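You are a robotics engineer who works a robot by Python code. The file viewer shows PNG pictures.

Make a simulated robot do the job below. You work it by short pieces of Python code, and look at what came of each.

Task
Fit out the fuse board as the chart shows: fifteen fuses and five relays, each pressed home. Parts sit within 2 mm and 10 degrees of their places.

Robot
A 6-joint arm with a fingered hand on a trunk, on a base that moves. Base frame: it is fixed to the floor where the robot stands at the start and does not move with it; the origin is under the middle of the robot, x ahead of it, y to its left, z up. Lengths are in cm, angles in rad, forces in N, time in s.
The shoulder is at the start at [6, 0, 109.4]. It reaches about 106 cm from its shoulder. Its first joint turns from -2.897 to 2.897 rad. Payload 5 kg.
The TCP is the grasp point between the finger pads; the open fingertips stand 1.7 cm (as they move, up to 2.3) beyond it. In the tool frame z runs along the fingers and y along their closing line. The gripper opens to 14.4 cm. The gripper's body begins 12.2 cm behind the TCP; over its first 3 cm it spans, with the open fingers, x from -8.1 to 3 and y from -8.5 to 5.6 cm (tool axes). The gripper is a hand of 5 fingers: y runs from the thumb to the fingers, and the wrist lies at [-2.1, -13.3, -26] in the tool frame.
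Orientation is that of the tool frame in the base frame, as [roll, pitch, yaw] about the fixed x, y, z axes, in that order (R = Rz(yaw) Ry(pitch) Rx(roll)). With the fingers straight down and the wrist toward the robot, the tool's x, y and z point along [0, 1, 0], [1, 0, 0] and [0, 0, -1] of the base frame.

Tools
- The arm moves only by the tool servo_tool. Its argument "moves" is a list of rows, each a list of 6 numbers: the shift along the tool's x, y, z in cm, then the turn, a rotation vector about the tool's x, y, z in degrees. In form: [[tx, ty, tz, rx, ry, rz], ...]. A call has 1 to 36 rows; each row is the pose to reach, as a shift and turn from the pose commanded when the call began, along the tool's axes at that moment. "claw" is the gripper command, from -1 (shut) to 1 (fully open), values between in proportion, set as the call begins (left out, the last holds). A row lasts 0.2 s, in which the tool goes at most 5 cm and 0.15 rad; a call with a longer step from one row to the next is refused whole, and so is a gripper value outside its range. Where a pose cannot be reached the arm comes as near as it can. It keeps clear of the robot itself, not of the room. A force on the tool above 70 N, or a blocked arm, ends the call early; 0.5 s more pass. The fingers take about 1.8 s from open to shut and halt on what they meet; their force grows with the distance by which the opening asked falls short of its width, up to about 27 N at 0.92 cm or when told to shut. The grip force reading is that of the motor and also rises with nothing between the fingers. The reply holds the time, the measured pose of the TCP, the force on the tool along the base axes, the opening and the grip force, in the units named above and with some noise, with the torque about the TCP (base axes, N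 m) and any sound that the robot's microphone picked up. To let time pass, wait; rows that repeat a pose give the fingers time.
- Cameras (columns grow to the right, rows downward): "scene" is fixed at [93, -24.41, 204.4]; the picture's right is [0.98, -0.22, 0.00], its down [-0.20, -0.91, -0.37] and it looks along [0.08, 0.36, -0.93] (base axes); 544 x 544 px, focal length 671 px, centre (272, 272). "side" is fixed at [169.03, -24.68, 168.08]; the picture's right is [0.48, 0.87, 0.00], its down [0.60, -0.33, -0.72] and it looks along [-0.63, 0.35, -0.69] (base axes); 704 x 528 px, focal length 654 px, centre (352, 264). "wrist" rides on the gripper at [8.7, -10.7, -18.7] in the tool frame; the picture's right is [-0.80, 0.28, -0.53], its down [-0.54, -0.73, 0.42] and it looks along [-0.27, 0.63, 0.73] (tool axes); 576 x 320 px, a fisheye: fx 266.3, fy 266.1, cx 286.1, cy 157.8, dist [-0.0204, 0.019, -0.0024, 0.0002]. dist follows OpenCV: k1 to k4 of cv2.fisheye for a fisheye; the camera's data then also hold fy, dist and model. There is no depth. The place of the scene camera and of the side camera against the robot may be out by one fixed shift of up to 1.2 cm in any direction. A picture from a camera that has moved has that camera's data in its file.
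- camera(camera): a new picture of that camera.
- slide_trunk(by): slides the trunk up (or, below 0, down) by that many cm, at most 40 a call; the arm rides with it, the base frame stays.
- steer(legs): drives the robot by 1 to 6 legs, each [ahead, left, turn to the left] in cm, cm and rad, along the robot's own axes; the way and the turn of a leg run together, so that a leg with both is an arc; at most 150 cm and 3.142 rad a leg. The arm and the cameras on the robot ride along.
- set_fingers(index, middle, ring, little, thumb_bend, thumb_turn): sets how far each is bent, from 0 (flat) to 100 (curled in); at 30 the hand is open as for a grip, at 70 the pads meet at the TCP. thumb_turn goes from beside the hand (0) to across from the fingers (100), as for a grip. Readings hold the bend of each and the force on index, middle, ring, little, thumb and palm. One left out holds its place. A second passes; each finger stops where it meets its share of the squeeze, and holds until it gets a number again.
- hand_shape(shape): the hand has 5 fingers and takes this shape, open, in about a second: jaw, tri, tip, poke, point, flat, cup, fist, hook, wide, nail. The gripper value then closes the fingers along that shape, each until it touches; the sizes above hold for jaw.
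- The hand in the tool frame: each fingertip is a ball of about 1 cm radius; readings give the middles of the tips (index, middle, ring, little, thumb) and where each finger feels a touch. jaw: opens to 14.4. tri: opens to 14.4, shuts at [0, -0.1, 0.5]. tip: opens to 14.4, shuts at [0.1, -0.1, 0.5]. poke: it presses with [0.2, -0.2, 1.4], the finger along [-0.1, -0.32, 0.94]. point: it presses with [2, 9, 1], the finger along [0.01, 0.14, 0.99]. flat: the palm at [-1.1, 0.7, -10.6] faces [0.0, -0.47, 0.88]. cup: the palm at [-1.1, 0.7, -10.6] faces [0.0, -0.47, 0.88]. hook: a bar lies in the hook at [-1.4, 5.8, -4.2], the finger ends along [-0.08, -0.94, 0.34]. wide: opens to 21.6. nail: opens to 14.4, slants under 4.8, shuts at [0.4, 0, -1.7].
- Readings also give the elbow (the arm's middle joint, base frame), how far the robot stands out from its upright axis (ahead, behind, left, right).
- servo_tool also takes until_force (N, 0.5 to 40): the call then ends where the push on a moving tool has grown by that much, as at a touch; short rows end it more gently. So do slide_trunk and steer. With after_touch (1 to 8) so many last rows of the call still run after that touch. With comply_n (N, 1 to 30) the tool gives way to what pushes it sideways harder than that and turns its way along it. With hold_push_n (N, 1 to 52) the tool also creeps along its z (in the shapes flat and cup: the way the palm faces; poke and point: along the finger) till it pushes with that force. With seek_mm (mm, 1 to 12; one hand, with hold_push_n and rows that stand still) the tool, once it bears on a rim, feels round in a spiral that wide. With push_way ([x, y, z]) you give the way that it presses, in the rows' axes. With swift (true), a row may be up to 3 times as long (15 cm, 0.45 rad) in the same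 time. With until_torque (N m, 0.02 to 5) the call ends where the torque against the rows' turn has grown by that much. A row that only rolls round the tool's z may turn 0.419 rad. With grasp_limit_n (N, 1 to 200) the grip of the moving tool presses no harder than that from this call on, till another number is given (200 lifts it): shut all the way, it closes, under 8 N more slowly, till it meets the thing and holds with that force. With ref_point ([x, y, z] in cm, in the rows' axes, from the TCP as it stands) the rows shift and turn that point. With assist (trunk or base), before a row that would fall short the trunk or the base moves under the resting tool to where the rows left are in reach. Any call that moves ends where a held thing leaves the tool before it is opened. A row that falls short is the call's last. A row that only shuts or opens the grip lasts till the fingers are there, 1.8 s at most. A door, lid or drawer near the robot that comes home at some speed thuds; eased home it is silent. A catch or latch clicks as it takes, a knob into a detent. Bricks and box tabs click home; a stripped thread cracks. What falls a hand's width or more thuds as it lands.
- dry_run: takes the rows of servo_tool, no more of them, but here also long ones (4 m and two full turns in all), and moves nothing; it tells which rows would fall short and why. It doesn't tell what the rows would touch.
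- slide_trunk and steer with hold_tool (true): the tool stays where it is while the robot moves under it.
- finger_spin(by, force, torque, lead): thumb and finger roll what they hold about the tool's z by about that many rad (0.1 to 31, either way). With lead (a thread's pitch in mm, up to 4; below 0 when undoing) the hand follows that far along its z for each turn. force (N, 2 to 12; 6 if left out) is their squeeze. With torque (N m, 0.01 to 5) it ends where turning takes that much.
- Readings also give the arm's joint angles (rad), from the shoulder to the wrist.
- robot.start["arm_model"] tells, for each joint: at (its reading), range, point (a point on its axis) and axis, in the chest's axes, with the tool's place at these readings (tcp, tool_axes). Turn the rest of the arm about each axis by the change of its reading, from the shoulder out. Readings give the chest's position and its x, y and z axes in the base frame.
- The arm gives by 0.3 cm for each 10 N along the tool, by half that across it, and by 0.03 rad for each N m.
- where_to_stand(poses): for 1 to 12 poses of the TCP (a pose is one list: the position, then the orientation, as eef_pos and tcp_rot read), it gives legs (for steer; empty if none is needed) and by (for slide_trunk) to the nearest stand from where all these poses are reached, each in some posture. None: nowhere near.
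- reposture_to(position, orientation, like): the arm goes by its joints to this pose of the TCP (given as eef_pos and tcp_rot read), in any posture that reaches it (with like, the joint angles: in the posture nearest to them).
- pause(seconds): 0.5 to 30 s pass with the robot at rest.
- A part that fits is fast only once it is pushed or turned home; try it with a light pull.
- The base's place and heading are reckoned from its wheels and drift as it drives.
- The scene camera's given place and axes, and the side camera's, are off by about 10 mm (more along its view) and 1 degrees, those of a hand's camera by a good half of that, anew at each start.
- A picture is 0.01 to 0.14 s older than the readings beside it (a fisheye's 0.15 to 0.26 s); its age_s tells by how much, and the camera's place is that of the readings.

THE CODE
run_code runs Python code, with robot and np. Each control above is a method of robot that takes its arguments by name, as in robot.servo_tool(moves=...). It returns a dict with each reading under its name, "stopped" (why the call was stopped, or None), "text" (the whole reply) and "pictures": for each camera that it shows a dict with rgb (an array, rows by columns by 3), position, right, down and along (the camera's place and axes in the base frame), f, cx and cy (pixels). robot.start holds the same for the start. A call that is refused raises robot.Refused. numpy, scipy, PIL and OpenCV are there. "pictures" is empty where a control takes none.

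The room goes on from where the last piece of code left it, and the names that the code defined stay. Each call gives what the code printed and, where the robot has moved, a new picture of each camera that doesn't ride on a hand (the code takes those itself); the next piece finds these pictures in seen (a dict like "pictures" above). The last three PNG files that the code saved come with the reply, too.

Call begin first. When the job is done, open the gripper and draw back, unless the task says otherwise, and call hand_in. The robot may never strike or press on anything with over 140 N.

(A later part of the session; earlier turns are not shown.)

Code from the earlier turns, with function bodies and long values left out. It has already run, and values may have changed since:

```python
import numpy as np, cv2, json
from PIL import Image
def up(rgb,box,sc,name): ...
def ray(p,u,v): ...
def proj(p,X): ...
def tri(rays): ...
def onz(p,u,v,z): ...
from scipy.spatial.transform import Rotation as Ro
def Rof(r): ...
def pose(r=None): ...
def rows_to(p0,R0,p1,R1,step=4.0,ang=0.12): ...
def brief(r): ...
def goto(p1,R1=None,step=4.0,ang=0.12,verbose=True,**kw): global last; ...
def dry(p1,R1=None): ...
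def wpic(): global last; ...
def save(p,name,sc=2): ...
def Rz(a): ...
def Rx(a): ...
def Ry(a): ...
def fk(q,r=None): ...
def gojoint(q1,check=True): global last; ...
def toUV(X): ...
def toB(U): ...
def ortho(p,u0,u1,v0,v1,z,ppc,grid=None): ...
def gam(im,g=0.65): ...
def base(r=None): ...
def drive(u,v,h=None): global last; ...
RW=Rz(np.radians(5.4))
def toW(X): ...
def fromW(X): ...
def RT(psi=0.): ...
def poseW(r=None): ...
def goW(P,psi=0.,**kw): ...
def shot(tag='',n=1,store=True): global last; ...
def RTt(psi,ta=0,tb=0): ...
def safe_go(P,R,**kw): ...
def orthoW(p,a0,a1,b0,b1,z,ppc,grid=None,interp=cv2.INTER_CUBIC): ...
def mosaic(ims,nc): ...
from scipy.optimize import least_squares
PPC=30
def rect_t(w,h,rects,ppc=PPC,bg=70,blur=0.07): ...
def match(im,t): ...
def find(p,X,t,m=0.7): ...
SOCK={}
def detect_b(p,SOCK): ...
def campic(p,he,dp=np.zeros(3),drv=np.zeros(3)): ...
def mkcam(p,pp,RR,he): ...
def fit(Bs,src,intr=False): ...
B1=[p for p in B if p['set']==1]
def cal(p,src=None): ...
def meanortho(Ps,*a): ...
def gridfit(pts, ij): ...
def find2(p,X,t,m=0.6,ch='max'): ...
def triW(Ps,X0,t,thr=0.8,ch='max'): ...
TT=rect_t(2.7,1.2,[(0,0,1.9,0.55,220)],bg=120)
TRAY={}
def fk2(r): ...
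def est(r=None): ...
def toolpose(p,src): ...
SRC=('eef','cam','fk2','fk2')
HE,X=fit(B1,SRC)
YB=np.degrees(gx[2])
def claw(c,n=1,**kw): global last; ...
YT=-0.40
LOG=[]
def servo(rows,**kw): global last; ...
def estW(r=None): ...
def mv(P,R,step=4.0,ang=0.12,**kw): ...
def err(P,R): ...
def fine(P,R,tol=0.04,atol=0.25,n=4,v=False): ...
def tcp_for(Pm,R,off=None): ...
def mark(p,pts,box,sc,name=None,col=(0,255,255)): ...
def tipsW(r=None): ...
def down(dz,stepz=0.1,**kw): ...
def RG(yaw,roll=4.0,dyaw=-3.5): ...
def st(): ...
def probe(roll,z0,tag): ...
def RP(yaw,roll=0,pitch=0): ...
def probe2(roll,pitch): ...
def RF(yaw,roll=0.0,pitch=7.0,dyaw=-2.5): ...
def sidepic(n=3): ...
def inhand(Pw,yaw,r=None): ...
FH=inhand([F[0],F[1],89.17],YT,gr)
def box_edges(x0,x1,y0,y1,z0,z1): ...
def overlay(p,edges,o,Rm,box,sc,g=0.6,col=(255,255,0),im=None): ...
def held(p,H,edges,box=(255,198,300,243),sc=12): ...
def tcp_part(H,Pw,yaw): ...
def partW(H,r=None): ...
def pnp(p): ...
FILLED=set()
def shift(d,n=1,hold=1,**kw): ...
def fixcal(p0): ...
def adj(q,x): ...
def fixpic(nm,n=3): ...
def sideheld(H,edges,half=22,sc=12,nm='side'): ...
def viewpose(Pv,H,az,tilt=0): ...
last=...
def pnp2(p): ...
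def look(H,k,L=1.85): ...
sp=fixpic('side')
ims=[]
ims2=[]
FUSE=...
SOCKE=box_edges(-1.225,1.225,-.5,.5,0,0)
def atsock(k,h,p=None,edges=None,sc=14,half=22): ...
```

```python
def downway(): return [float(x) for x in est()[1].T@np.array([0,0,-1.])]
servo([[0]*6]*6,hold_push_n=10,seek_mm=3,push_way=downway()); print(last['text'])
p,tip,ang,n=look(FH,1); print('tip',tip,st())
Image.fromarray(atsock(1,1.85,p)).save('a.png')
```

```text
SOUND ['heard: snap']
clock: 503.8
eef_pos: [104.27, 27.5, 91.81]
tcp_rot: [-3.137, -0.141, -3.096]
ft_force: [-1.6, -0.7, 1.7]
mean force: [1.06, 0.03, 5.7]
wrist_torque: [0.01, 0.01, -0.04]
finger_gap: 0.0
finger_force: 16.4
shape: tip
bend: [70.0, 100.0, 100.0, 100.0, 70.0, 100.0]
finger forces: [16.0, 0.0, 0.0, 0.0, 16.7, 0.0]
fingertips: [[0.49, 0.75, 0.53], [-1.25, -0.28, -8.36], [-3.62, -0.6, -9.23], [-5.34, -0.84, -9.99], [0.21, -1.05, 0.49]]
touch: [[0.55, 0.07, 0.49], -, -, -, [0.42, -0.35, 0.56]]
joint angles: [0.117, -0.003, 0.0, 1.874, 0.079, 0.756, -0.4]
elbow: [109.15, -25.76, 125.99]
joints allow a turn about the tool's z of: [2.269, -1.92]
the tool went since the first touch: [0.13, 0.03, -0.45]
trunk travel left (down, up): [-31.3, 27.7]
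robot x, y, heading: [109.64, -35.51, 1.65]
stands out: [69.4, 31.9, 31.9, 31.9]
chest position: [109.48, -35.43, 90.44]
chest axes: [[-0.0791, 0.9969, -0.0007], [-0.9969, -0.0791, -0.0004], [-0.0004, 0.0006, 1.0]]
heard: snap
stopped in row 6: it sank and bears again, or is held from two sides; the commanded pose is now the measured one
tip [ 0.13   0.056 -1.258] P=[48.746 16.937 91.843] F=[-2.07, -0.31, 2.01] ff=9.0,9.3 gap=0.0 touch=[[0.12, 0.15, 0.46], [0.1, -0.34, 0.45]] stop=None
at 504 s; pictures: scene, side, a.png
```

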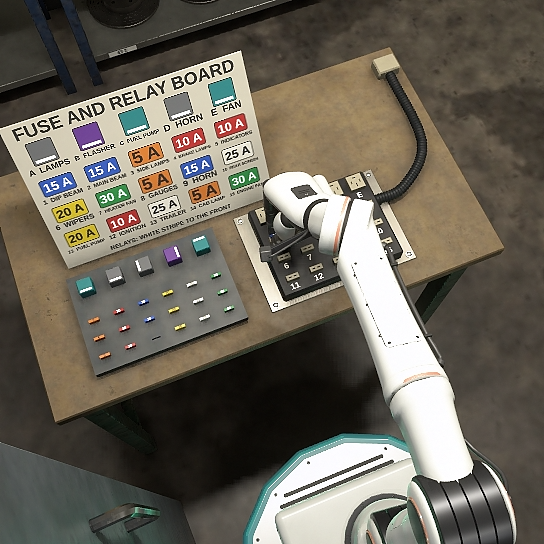

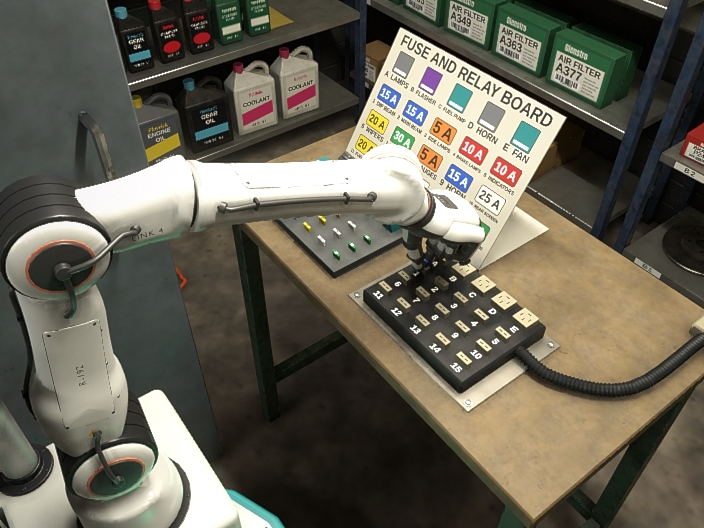

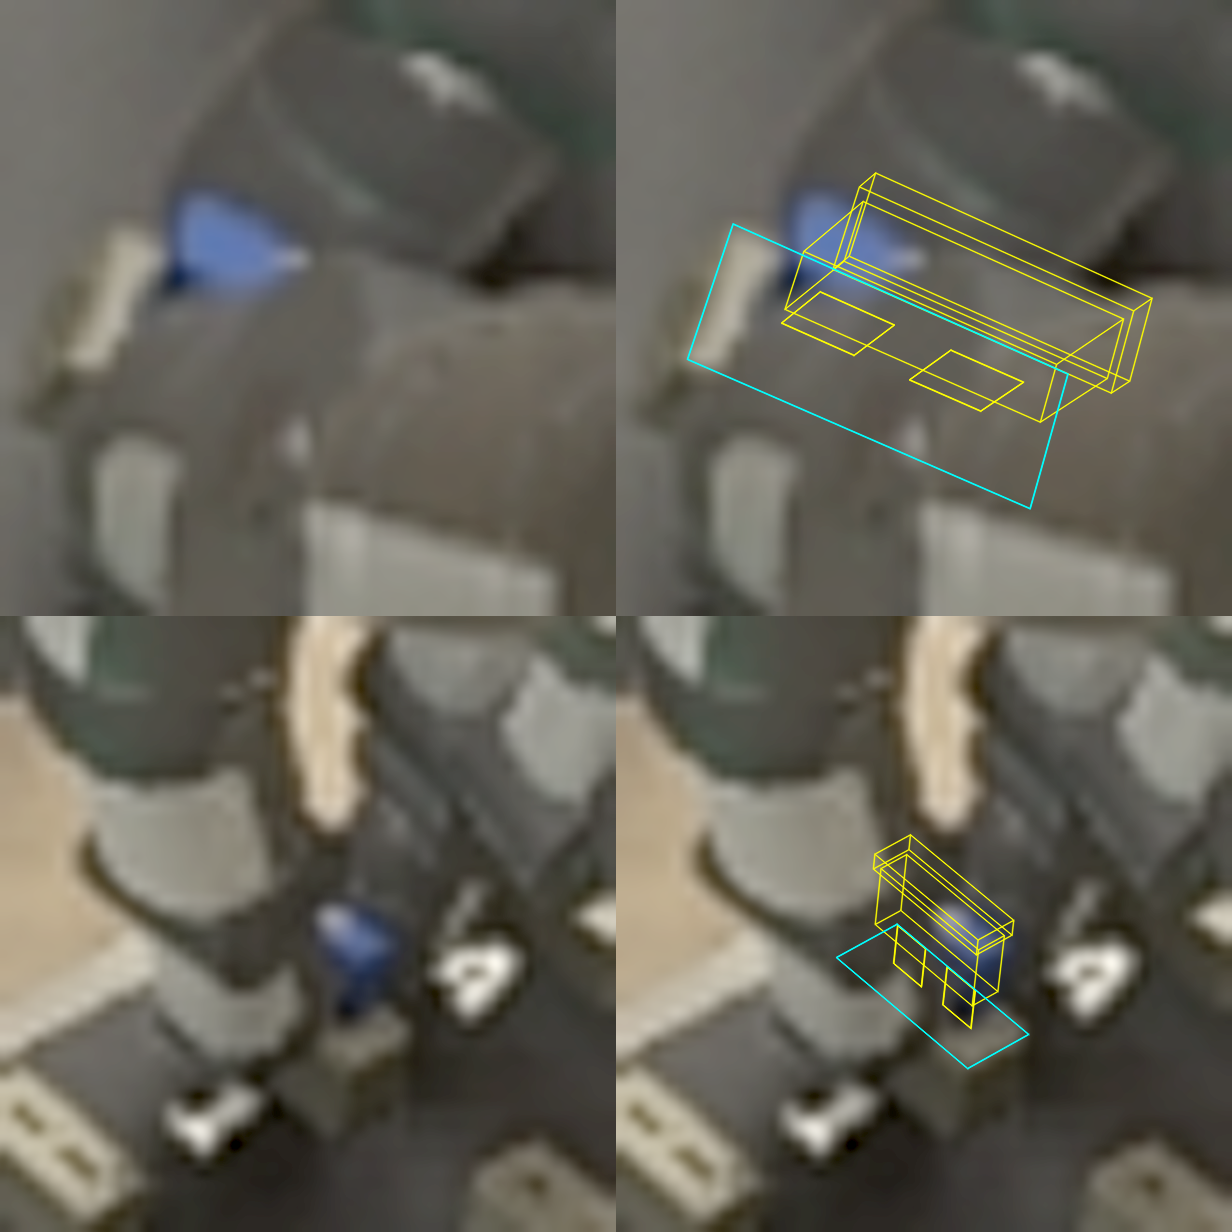

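```python
for i in range(3):
    shift([-0.05,0,0.12],2); last=robot.pause(seconds=0.5); print(st())
    if last['mean force'][2]<-2: break
Image.fromarray(atsock(1,1.2)).save('a.png')
```

```text
P=[48.672 16.942 91.831] F=[-2.68, 0.63, -0.33] ff=15.2,15.0 gap=0.0 touch=[[0.16, 0.17, 0.56], [0.25, -0.32, 0.47]] stop=None
P=[48.743 16.965 91.907] F=[0.56, -0.85, -2.74] ff=14.8,15.3 gap=0.0 touch=[[0.36, 0.19, 0.42], [0.17, -0.39, 0.38]] stop=None
at 508 s; pictures: scene, side, a.png
```

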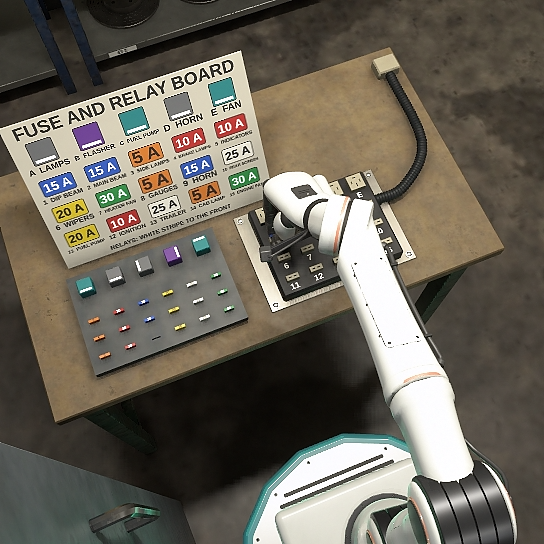

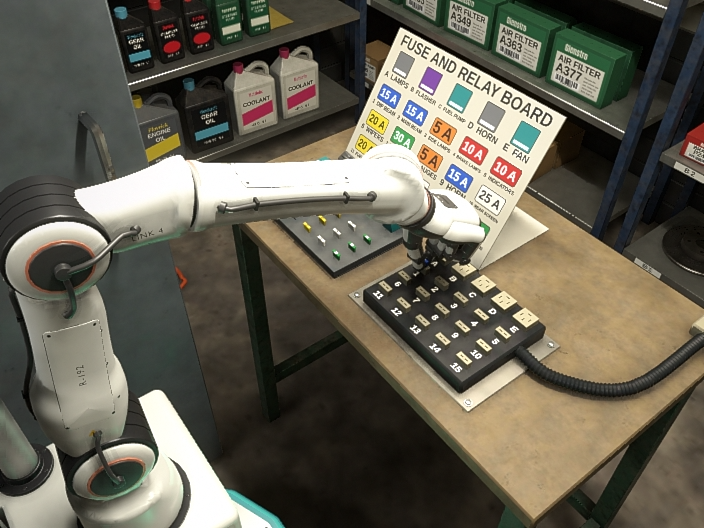

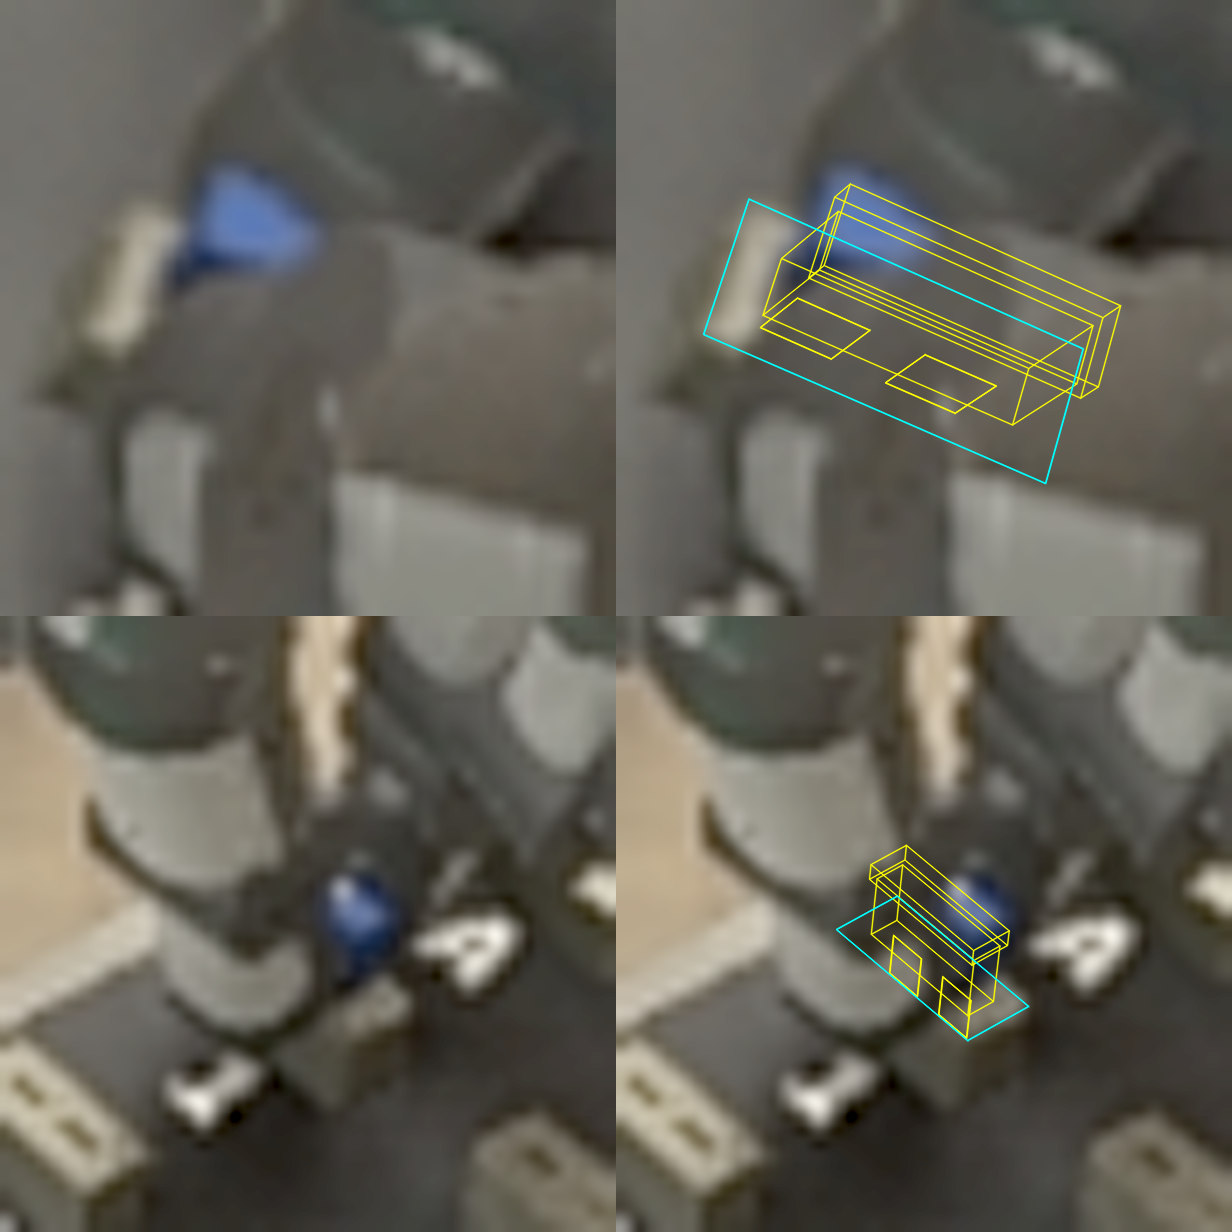

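```python
shift([0,0,-0.1],2)
servo([[0]*6]*3,claw=-0.8,grasp_limit_n=200); print(st())
down(-3,0.4); FILLED.add(1)
def refine(p):
    pp,RR,n,e=pnp2(p); return mkcam(p,pp,RR,HE)
def survey(views):
    out=[]
    for P_,o in views:
        mv(P_,RTt(*o),step=3); out.append(refine(cal(shot('s',2,False))))
    return out
V=survey([([53,18,96],(0,0,0)),([58,20,96],(0,0,0)),([64,18,97],(0,0,0)),([56,12,96],(0,0,0))])
print(triW(V,SOCK[1]+[0,0,1.4],TT,thr=0.6)[0]-SOCK[1])
Image.fromarray(atsock(1,1.2,V[2])).save('a.png')
```

```text
P=[48.611 16.939 91.932] F=[0.59, -0.05, -0.29] ff=0.1,0.0 gap=1.25 touch=None stop=None
[-0.116  0.018  1.3  ]
at 519 s; pictures: scene, side, a.png
```

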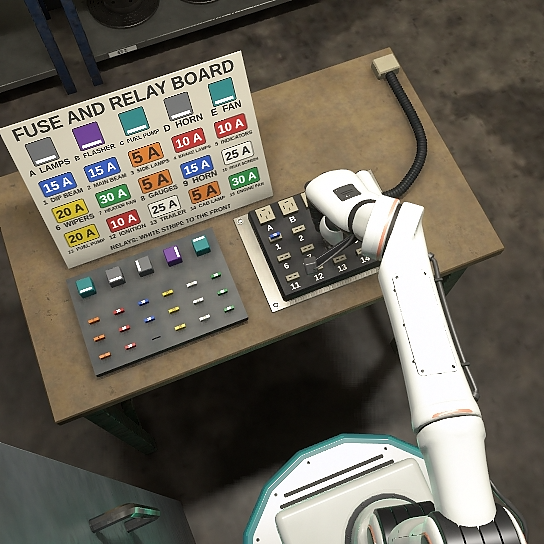

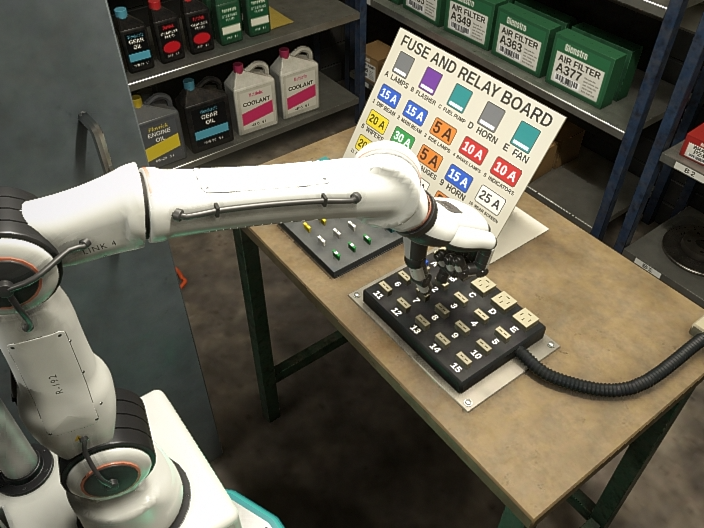

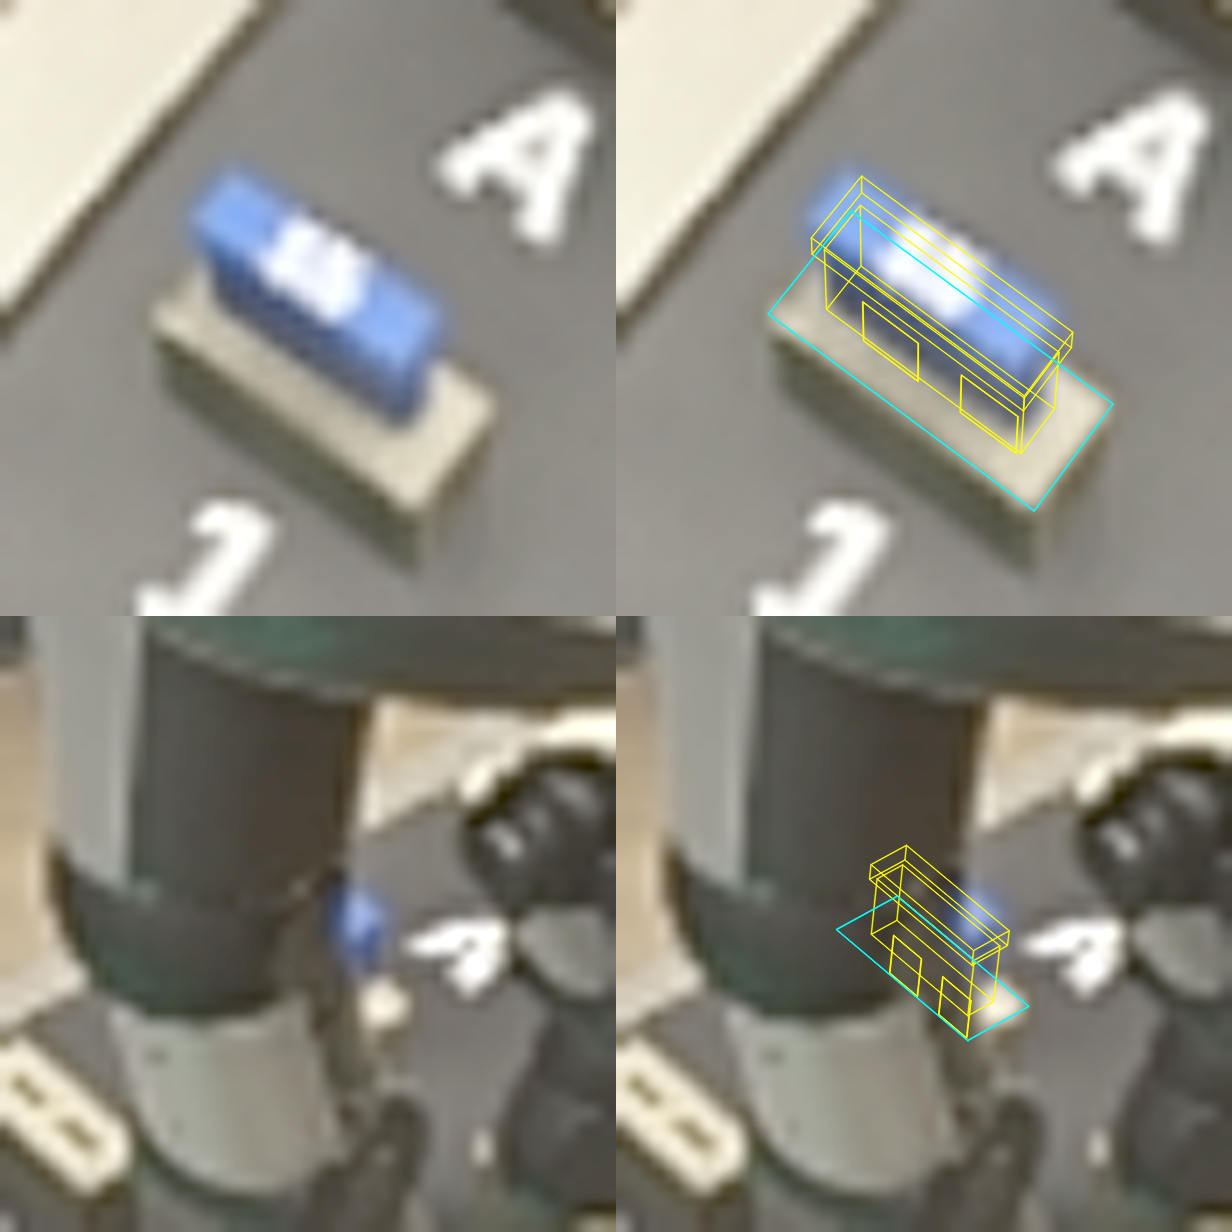

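```python
mv([54,14,99],0)
last=robot.hand_shape(shape='poke'); print(last['fingertips'],last['bend'])
PK=np.array(last['fingertips'][0])
def pressat(k,h,force=20,da=0.0,db=0.0,R=None,log=True):
    R=RT(0) if R is None else R
    Pt=tcp_for(SOCK[k]+[da,db,h+1.0+0.9],R,PK)
    mv(Pt+[0,0,1.5],R,step=3); mv(Pt,R,step=1); fine(Pt,R,tol=0.07,atol=0.5,n=2)
    down(1.4,0.1,until_force=3)
    out=[]
    for i in range(14):
        globals()['last']=r=robot.pause(seconds=0.5)
        p,RR=est(); c=toW(p+RR@np.array(r['fingertips'][0]))-SOCK[k]; t=r.get('touch')
        if log: print('  centre',c,'F',r['mean force'],'ff',r['finger forces'][0],'touch',None if not t or not t[0] else toW(p+RR@np.array(t[0]))-SOCK[k])
        if r['mean force'][2]>force: break
        down(0.2,0.05,until_force=12)
    down(-2.5,0.4)
pressat(1,1.3,20)
```

```text
[[0.29, 0.65, 0.58], [-1.36, -0.51, -6.36], [-3.65, -1.13, -7.1], [-5.42, -1.1, -7.8], [1.37, -0.05, -5.51]] [69.0, 92.0, 92.0, 92.0, 100.0, 96.0]
  centre [-0.055 -0.594  2.54 ] F [0.15, -0.09, 0.82] ff 0.5 touch [-0.389 -0.099  1.329]
  centre [-0.15 -0.52  2.56] F [-0.18, 0.59, 3.11] ff 2.3 touch [-0.485 -0.221  1.381]
  centre [-0.151 -0.668  2.442] F [-0.9, -0.97, 5.45] ff 5.5 touch [-0.578 -0.04   1.454]
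  centre [-0.034 -0.475  2.424] F [-0.54, -0.43, 9.94] ff 9.9 touch [-0.479 -0.022  1.277]
  centre [-0.072 -0.49   2.405] F [-0.79, -1.15, 12.29] ff 12.2 touch [-0.538 -0.085  1.249]
  centre [-0.123 -0.601  2.351] F [-0.38, -0.92, 14.56] ff 15.1 touch [-0.52   0.005  1.257]
  centre [-0.098 -0.251  2.25 ] F [-0.76, -2.22, 20.33] ff 19.6 touch [-0.506  0.148  1.256]
at 541 s; pictures: scene, side
```

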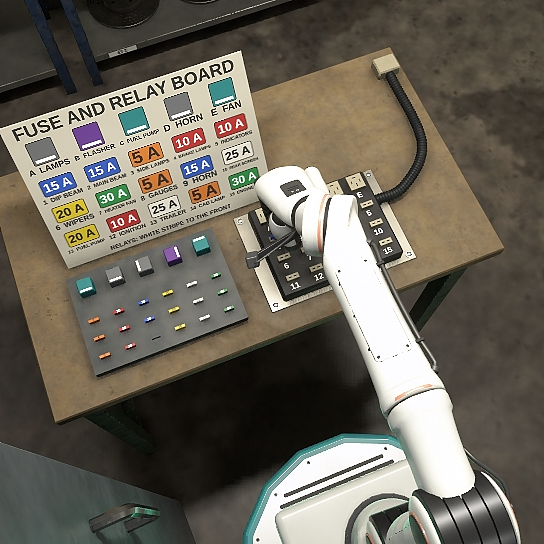

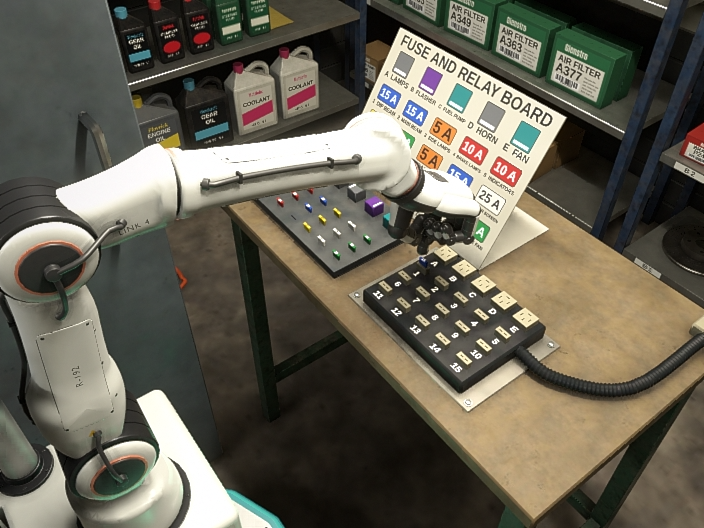

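```python
print(last['fingertips'][0])
V=survey([([53,18,96],(0,0,0)),([58,20,96],(0,0,0)),([64,18,97],(0,0,0)),([56,12,96],(0,0,0)),([60,10,96],(-40,0,0)),([54,22,98],(25,0,0))])
print(triW(V,SOCK[1]+[0,0,1.3],TT,thr=0.6)[0]-SOCK[1])
Image.fromarray(mosaic([atsock(1,1.25,v,sc=10,half=20)[:400] for v in V],2)).save('a.png')
```

```text
[0.33, -0.07, 0.43]
[-0.073 -0.019  1.226]
at 552 s; pictures: scene, side, a.png
```

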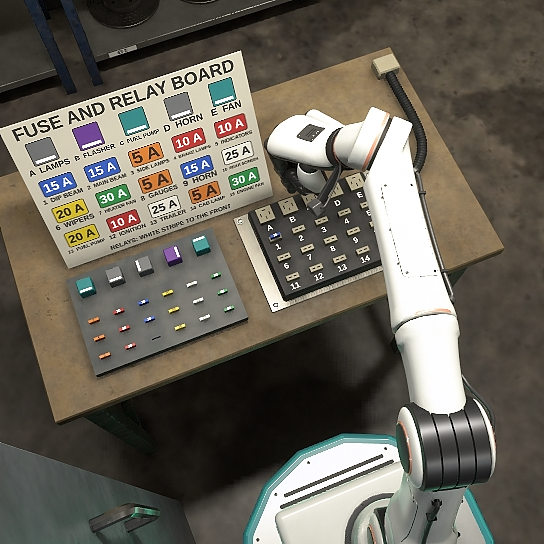

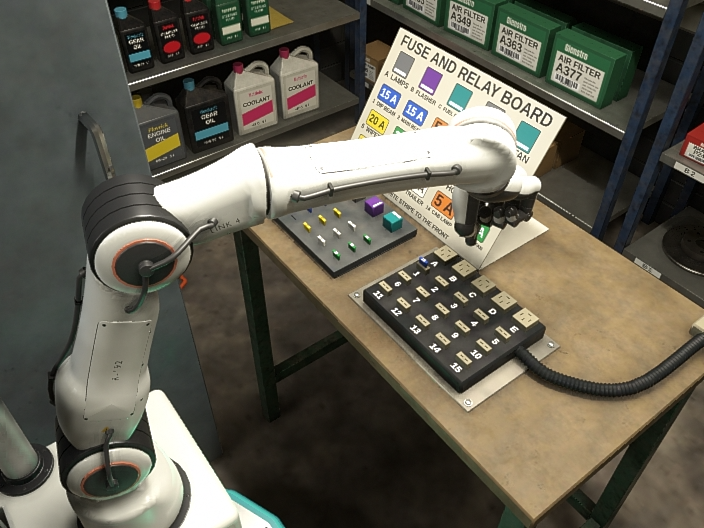

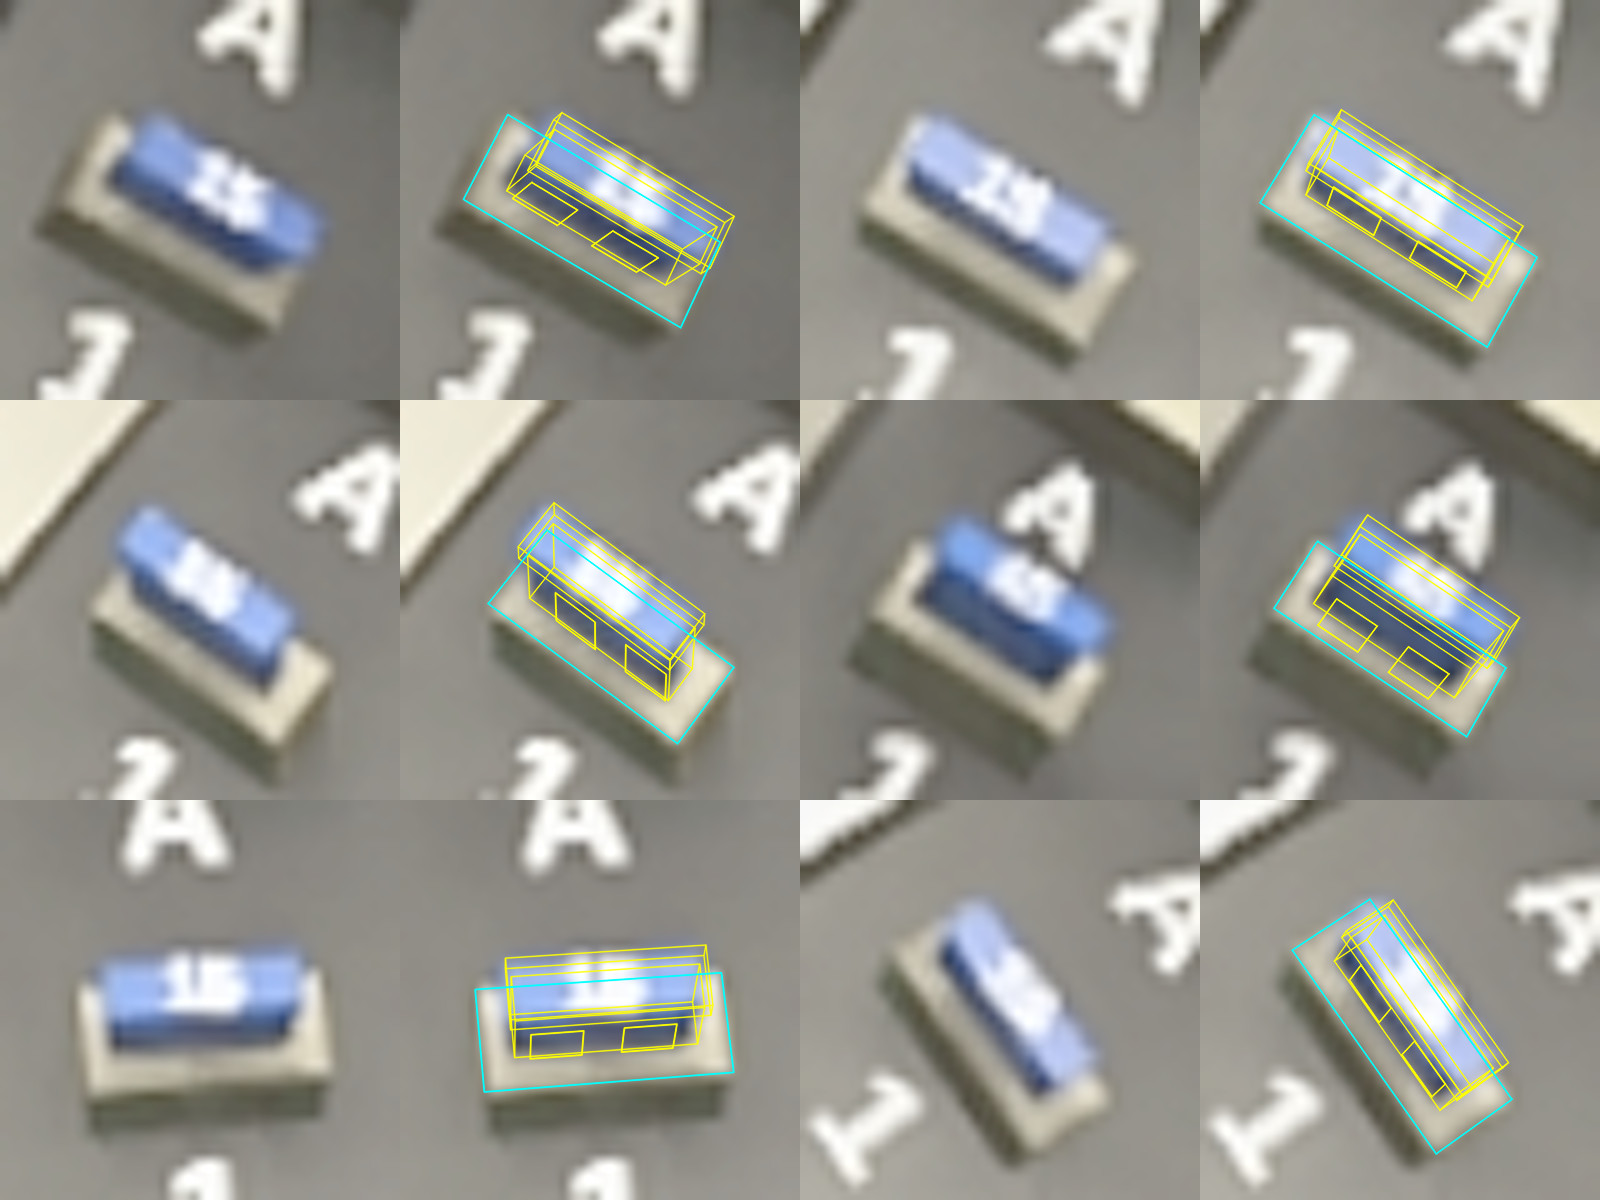

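```python
Bc=[refine(cal(p)) for p in B1] if False else None
F0=set(FILLED); FILLED.clear()
Bc=[refine(cal(p)) for p in B1]; FILLED.update(F0)
def sharp(z):
    ims=np.array([orthoW(p,52,64,9.5,11.5,z,20).astype(float).mean(2) for p in Bc]); ims[ims==0]=np.nan
    m=np.nanmedian(ims,0); return np.nanmedian(np.nanmean(np.abs(ims-np.nanmean(ims,(1,2),keepdims=True)-(m-m.mean())),(1,2)))
zs=np.arange(89.2,90.2,0.1); sv=[sharp(z) for z in zs]; print(np.round(zs,1),np.round(sv,2))
i=int(np.argmin(sv)); c=np.polyfit(zs[i-2:i+3],sv[i-2:i+3],2); ZL=-c[1]/2/c[0]; print('label z',ZL)
Image.fromarray(meanortho(Bc,43,73,4,25,ZL,40)).save('a.png')
```

```text
[89.2 89.3 89.4 89.5 89.6 89.7 89.8 89.9 90.  90.1] [6.72 6.73 6.83 7.04 7.47 7.83 8.15 8.64 9.14 9.77]
Traceback (most recent call last):
  File "code53", line 9, in <module>
    i=int(np.argmin(sv)); c=np.polyfit(zs[i-2:i+3],sv[i-2:i+3],2); ZL=-c[1]/2/c[0]; print('label z',ZL)
                            ~~~~~~~~~~^^^^^^^^^^^^^^^^^^^^^^^^^^^
TypeError: expected non-empty vector for x
at 552 s; pictures: none, as the robot has not moved
```

```python
def sharp(z):
    out=[]
    ims=np.array([orthoW(p,52,64,9.0+(89.3-z)*0.2,11.3+(89.3-z)*0.2,z,20).astype(float).min(2) for p in Bc]); ok=(ims==0).mean((1,2))==0
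    ims=ims[ok]; ims=(ims-ims.mean((1,2),keepdims=True))/ims.std((1,2),keepdims=True); m=np.median(ims,0)
    return np.median(np.abs(ims-m).mean((1,2)))
zs=np.arange(88.6,90.1,0.1); sv=[sharp(z) for z in zs]; print(np.round(zs,1),np.round(sv,3))
i=int(np.clip(np.argmin(sv),2,len(zs)-3)); c=np.polyfit(zs[i-2:i+3],sv[i-2:i+3],2); ZL=-c[1]/2/c[0]; print('label z',ZL)
REF=meanortho(Bc,43,73,4,25,ZL,PPC)
Image.fromarray(REF).save('a.png')
```

```text
[88.6 88.7 88.8 88.9 89.  89.1 89.2 89.3 89.4 89.5 89.6 89.7 89.8 89.9 90. ] [0.263 0.254 0.246 0.237 0.229 0.223 0.22  0.222 0.228 0.24  0.253 0.265 0.275 0.282 0.287]
label z 89.2071212829205
at 552 s; pictures: a.png
```

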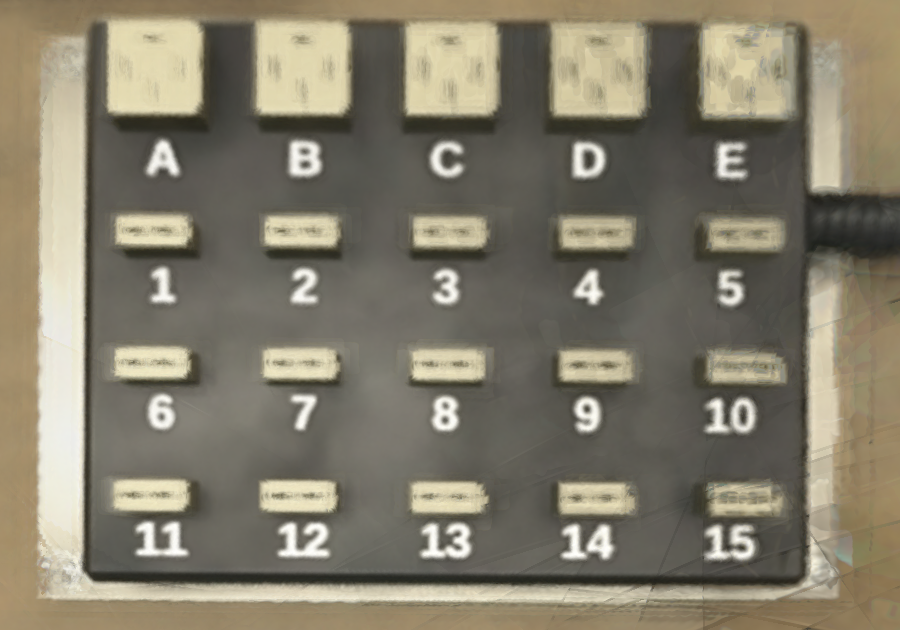

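```python
LAB={}
for k,Xs in SOCK.items():
    c=Xs[:2]+[0,-2.38 if isinstance(k,str) else -1.47]
    hw=33 if (not isinstance(k,str) and k>=10) else 24; hh=22
    i=int(round((c[0]-43)*PPC)); j=int(round((25-c[1])*PPC))
    LAB[k]=(np.array([43+i/PPC,25-j/PPC,ZL]),REF[j-hh:j+hh,i-hw:i+hw].astype(np.float32).mean(2))
def pnp2(p):
    obs=detect_b(p,{k:v for k,v in SOCK.items() if k not in FILLED})
    X=[SOCK[k] for k in obs]; U=list(obs.values())
    for k,(c,t) in LAB.items():
        Y,sc_,_=find(p,c,t,m=0.4)
        if Y is not None and sc_>0.9: X.append(c); U.append(proj(p,fromW(Y))[0])
    pp,RR=toolpose(p,SRC)
    if len(X)<2: return pp,RR,len(X),0
    X=fromW(np.array(X)); U=np.array(U)
    def f(x): return np.r_[((proj(mkcam(p,pp+RW@x[:3],Ro.from_rotvec(x[3:]).as_matrix()@RR,HE),X)-U)/0.15).ravel(),x[:3]/0.05,x[3:]/0.0015]
    r=least_squares(f,np.zeros(6),loss='soft_l1')
    return pp+RW@r.x[:3],Ro.from_rotvec(r.x[3:]).as_matrix()@RR,len(X),np.sqrt(np.mean(r.fun[:-6]**2))*0.15
for v in V: pp,RR,n,e=pnp2(v); print(n,round(e,3),toW(pp)-toW(toolpose(v,SRC)[0]))
ZTRAVEL=97.5
def travel(P,R,step=3.0):
    P0,_=estW(); R0_=est()[1]
    if P0[2]<ZTRAVEL-0.5: mv([P0[0],P0[1],ZTRAVEL],R0_,step=min(step,1.5))
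    mv([P[0],P[1],max(P[2],ZTRAVEL)],R,step=step,ang=0.08)
    assert not last['stopped'],last['stopped']
def held_ok(fmin=2.5):
    t=last.get('touch')
    return t is not None and t[0] is not None and t[4] is not None and min(last['finger forces'][0],last['finger forces'][4])>fmin
def pick_fuse(ij):
    global last,FH
    F=TRAY[ij]; R_=RF(YT)
    if last['shape']!='tip': last=robot.hand_shape(shape='tip')
    servo([[0]*6]*2,claw=-0.85,grasp_limit_n=200)
    travel(tcp_for([F[0],F[1],97],R_),R_)
    mv(tcp_for([F[0],F[1],92.6],R_),R_,step=2)
    p=cal(shot('x',2,False)); u,v=proj(p,fromW(F))[0].astype(int); im0=gam(mark(p,[F],(u-22,v-22,u+23,v+23),9),0.7)
    mv(tcp_for([F[0],F[1],90.3],R_),R_,step=0.8); e=fine(tcp_for([F[0],F[1],89.65],R_),R_,tol=0.06,atol=0.4,n=3)
    assert abs(last['ft_force'][2])<3, st()
    for i in range(3):
        down(0.9,0.05,until_force=3)
        if estW()[0][2]<89.85: break
    down(0.15,0.05); last=robot.pause(seconds=0.5); print(' on tray',st())
    servo([[0]*6]*3,claw=-1,grasp_limit_n=4); last=robot.pause(seconds=0.5); print(' shut   ',st())
    g=last
    down(-0.55,0.1); p=cal(shot('x',2,False)); print(' lifted ',st())
    FH=inhand([F[0],F[1],89.17],YT,g); print(' in hand',FH[0])
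    return np.hstack([im0,held(p,FH,FUSE,sc=9)])
Image.fromarray(pick_fuse((2,1))).save('a.png')
```

```text
13 0.217 [-0.058  0.01  -0.078]
18 0.149 [ 0.001  0.057 -0.057]
33 0.089 [-0.011  0.018 -0.069]
19 0.202 [-0.023  0.018 -0.031]
32 0.175 [-0.016 -0.007 -0.041]
18 0.124 [-0.014  0.012 -0.084]
 on tray P=[21.581 11.356 89.674] F=[0.24, -0.1, 2.77] ff=2.5,0.0 gap=1.36 touch=[[0.61, 1.54, 1.8], None] stop=None
 shut    P=[21.624 11.309 89.6  ] F=[0.14, 0.06, 1.05] ff=1.3,1.4 gap=1.25 touch=[[0.32, 0.72, 1.02], [-0.42, -1.08, 0.91]] stop=None
 lifted  P=[21.588 11.32  90.154] F=[-0.16, -0.13, 0.53] ff=0.1,0.2 gap=1.36 touch=None stop=None
 in hand [-0.007 -0.132  0.433]
at 571 s; pictures: scene, side, a.png
```

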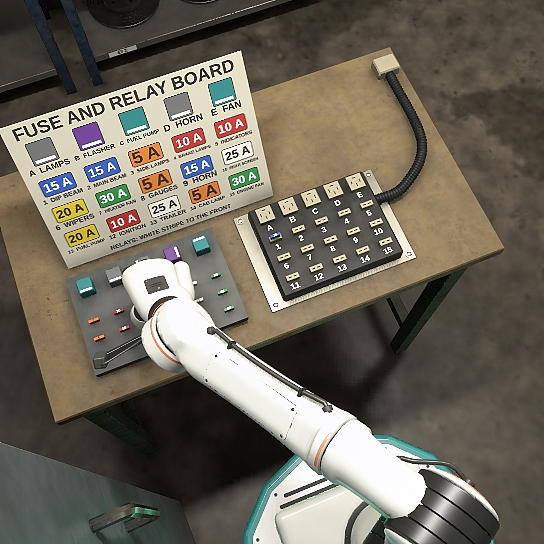

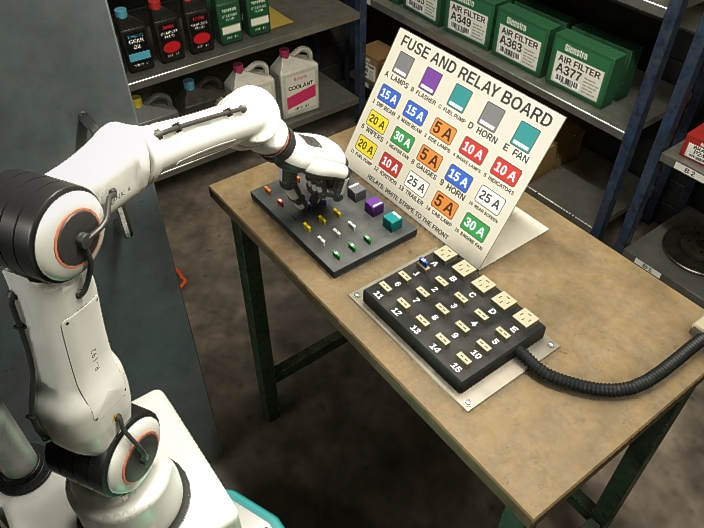

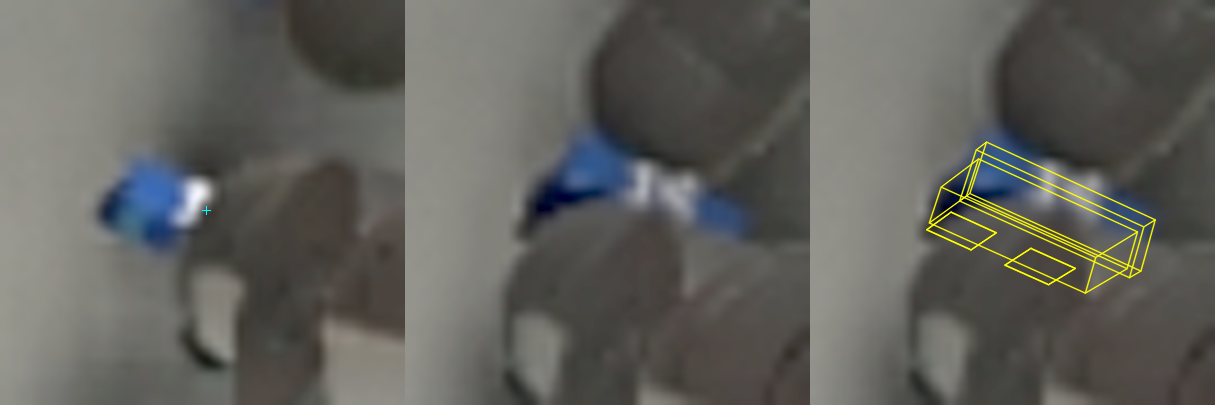

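```python
last=robot.pause(seconds=0.5); print(last['text'])
p=cal(shot('x',2,False)); Image.fromarray(np.hstack([held(p,FH,FUSE,sc=9),])).save('a.png')
for l in LOG[-5:]: print(l['clock'],l['finger_gap'],l['finger_force'],l['finger forces'],l['fingertips'][0],l['fingertips'][4],l['stopped'])
```

```text
clock: 571.8
eef_pos: [77.67, 19.38, 90.25]
tcp_rot: [-3.138, -0.123, -3.093]
ft_force: [-0.8, 0.1, -0.4]
mean force: [-0.12, -0.24, 0.01]
wrist_torque: [0.02, -0.01, 0.0]
finger_gap: 1.36
finger_force: 3.0
shape: tip
bend: [70.0, 97.0, 99.0, 100.0, 66.0, 100.0]
finger forces: [0.2, 0.0, 0.0, 0.1, 0.2, 0.0]
fingertips: [[0.19, 1.29, 0.44], [-1.31, -0.49, -7.58], [-3.51, -0.84, -8.56], [-5.27, -1.01, -9.46], [0.14, -1.46, 0.25]]
joint angles: [-0.534, 0.002, 0.0, 1.908, -0.597, 0.764, 0.653]
elbow: [107.04, -26.43, 126.08]
trunk travel left (down, up): [-31.3, 27.7]
robot x, y, heading: [109.64, -35.51, 1.65]
stands out: [63.4, 31.9, 35.6, 31.9]
chest position: [109.42, -35.5, 90.44]
chest axes: [[-0.0791, 0.9969, -0.0007], [-0.9969, -0.0791, -0.001], [-0.001, 0.0006, 1.0]]
563.0 1.01 0.0 [0.0, 0.0, 0.0, 0.0, 0.0, 0.1] [0.19, 1.41, 0.51] [-0.05, -1.65, 0.46] None
566.4 1.28 0.1 [0.0, 0.0, 0.1, 0.0, 0.0, 0.1] [0.19, 1.41, 0.51] [0.01, -1.71, 0.38] stopped in row 14: the force on the tool changed by as much as was asked; the commanded pose now lies on the row's line, as far along as the tool got
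567.2 0.95 0.0 [0.0, 0.1, 0.1, 0.1, 4.4, 0.0] [0.19, 1.41, 0.51] [0.01, -1.61, 0.44] None
568.8 1.25 3.8 [1.3, 0.0, 0.0, 0.0, 1.4, 0.0] [0.25, 1.1, 0.38] [0.04, -1.34, 0.34] None
570.8 1.36 3.4 [0.2, 0.0, 0.0, 0.1, 0.1, 0.1] [0.19, 1.29, 0.44] [0.14, -1.46, 0.25] None
at 572 s; pictures: scene, side, a.png
```

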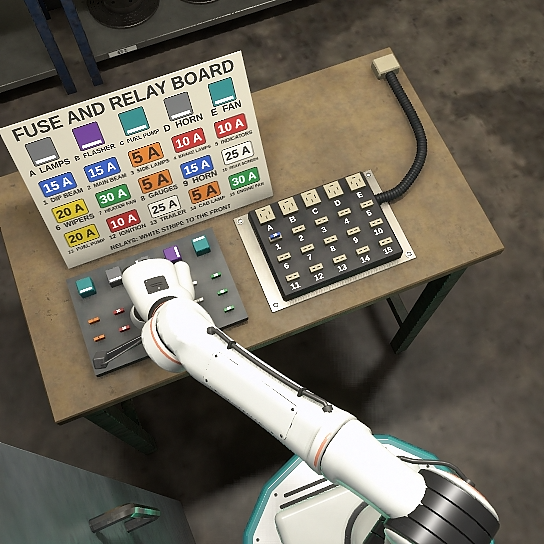

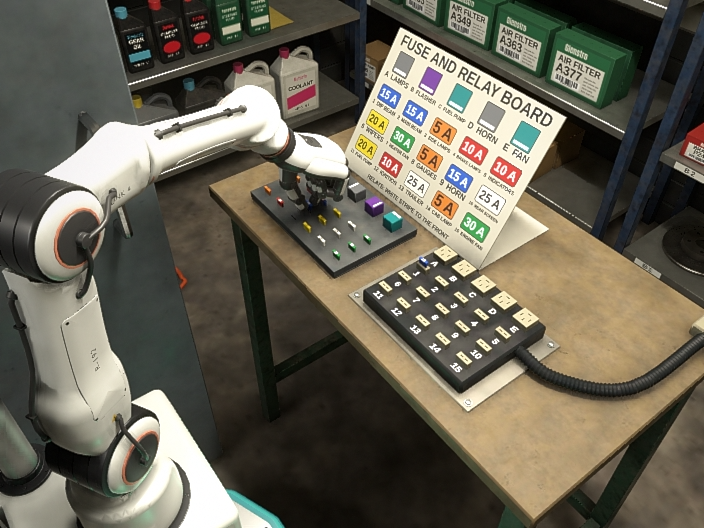

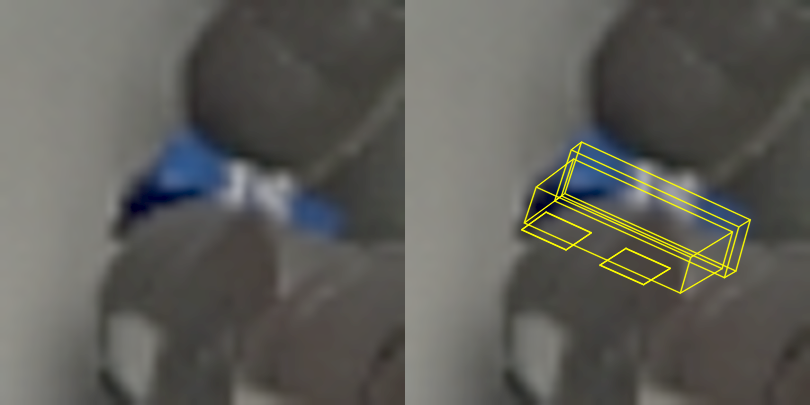

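```python
def ft(): return (last['fingertips'][0],last['fingertips'][4],last['finger_force'])
servo([[0]*6]*4,claw=-1,grasp_limit_n=5); print(st(),ft())
p=cal(shot('x',2,False)); print(st(),ft()); Image.fromarray(np.hstack([held(p,FH,FUSE,sc=9),])).save('a.png')
```

```text
P=[21.588 11.32  90.154] F=[-0.01, 0.03, 0.0] ff=0.2,0.2 gap=1.36 touch=None stop=None ([0.19, 1.29, 0.44], [0.14, -1.46, 0.25], 2.6)
P=[21.588 11.32  90.154] F=[0.14, 0.32, 0.1] ff=0.3,0.2 gap=1.36 touch=None stop=None ([0.19, 1.29, 0.44], [0.14, -1.46, 0.25], 3.3)
at 574 s; pictures: scene, side, a.png
```

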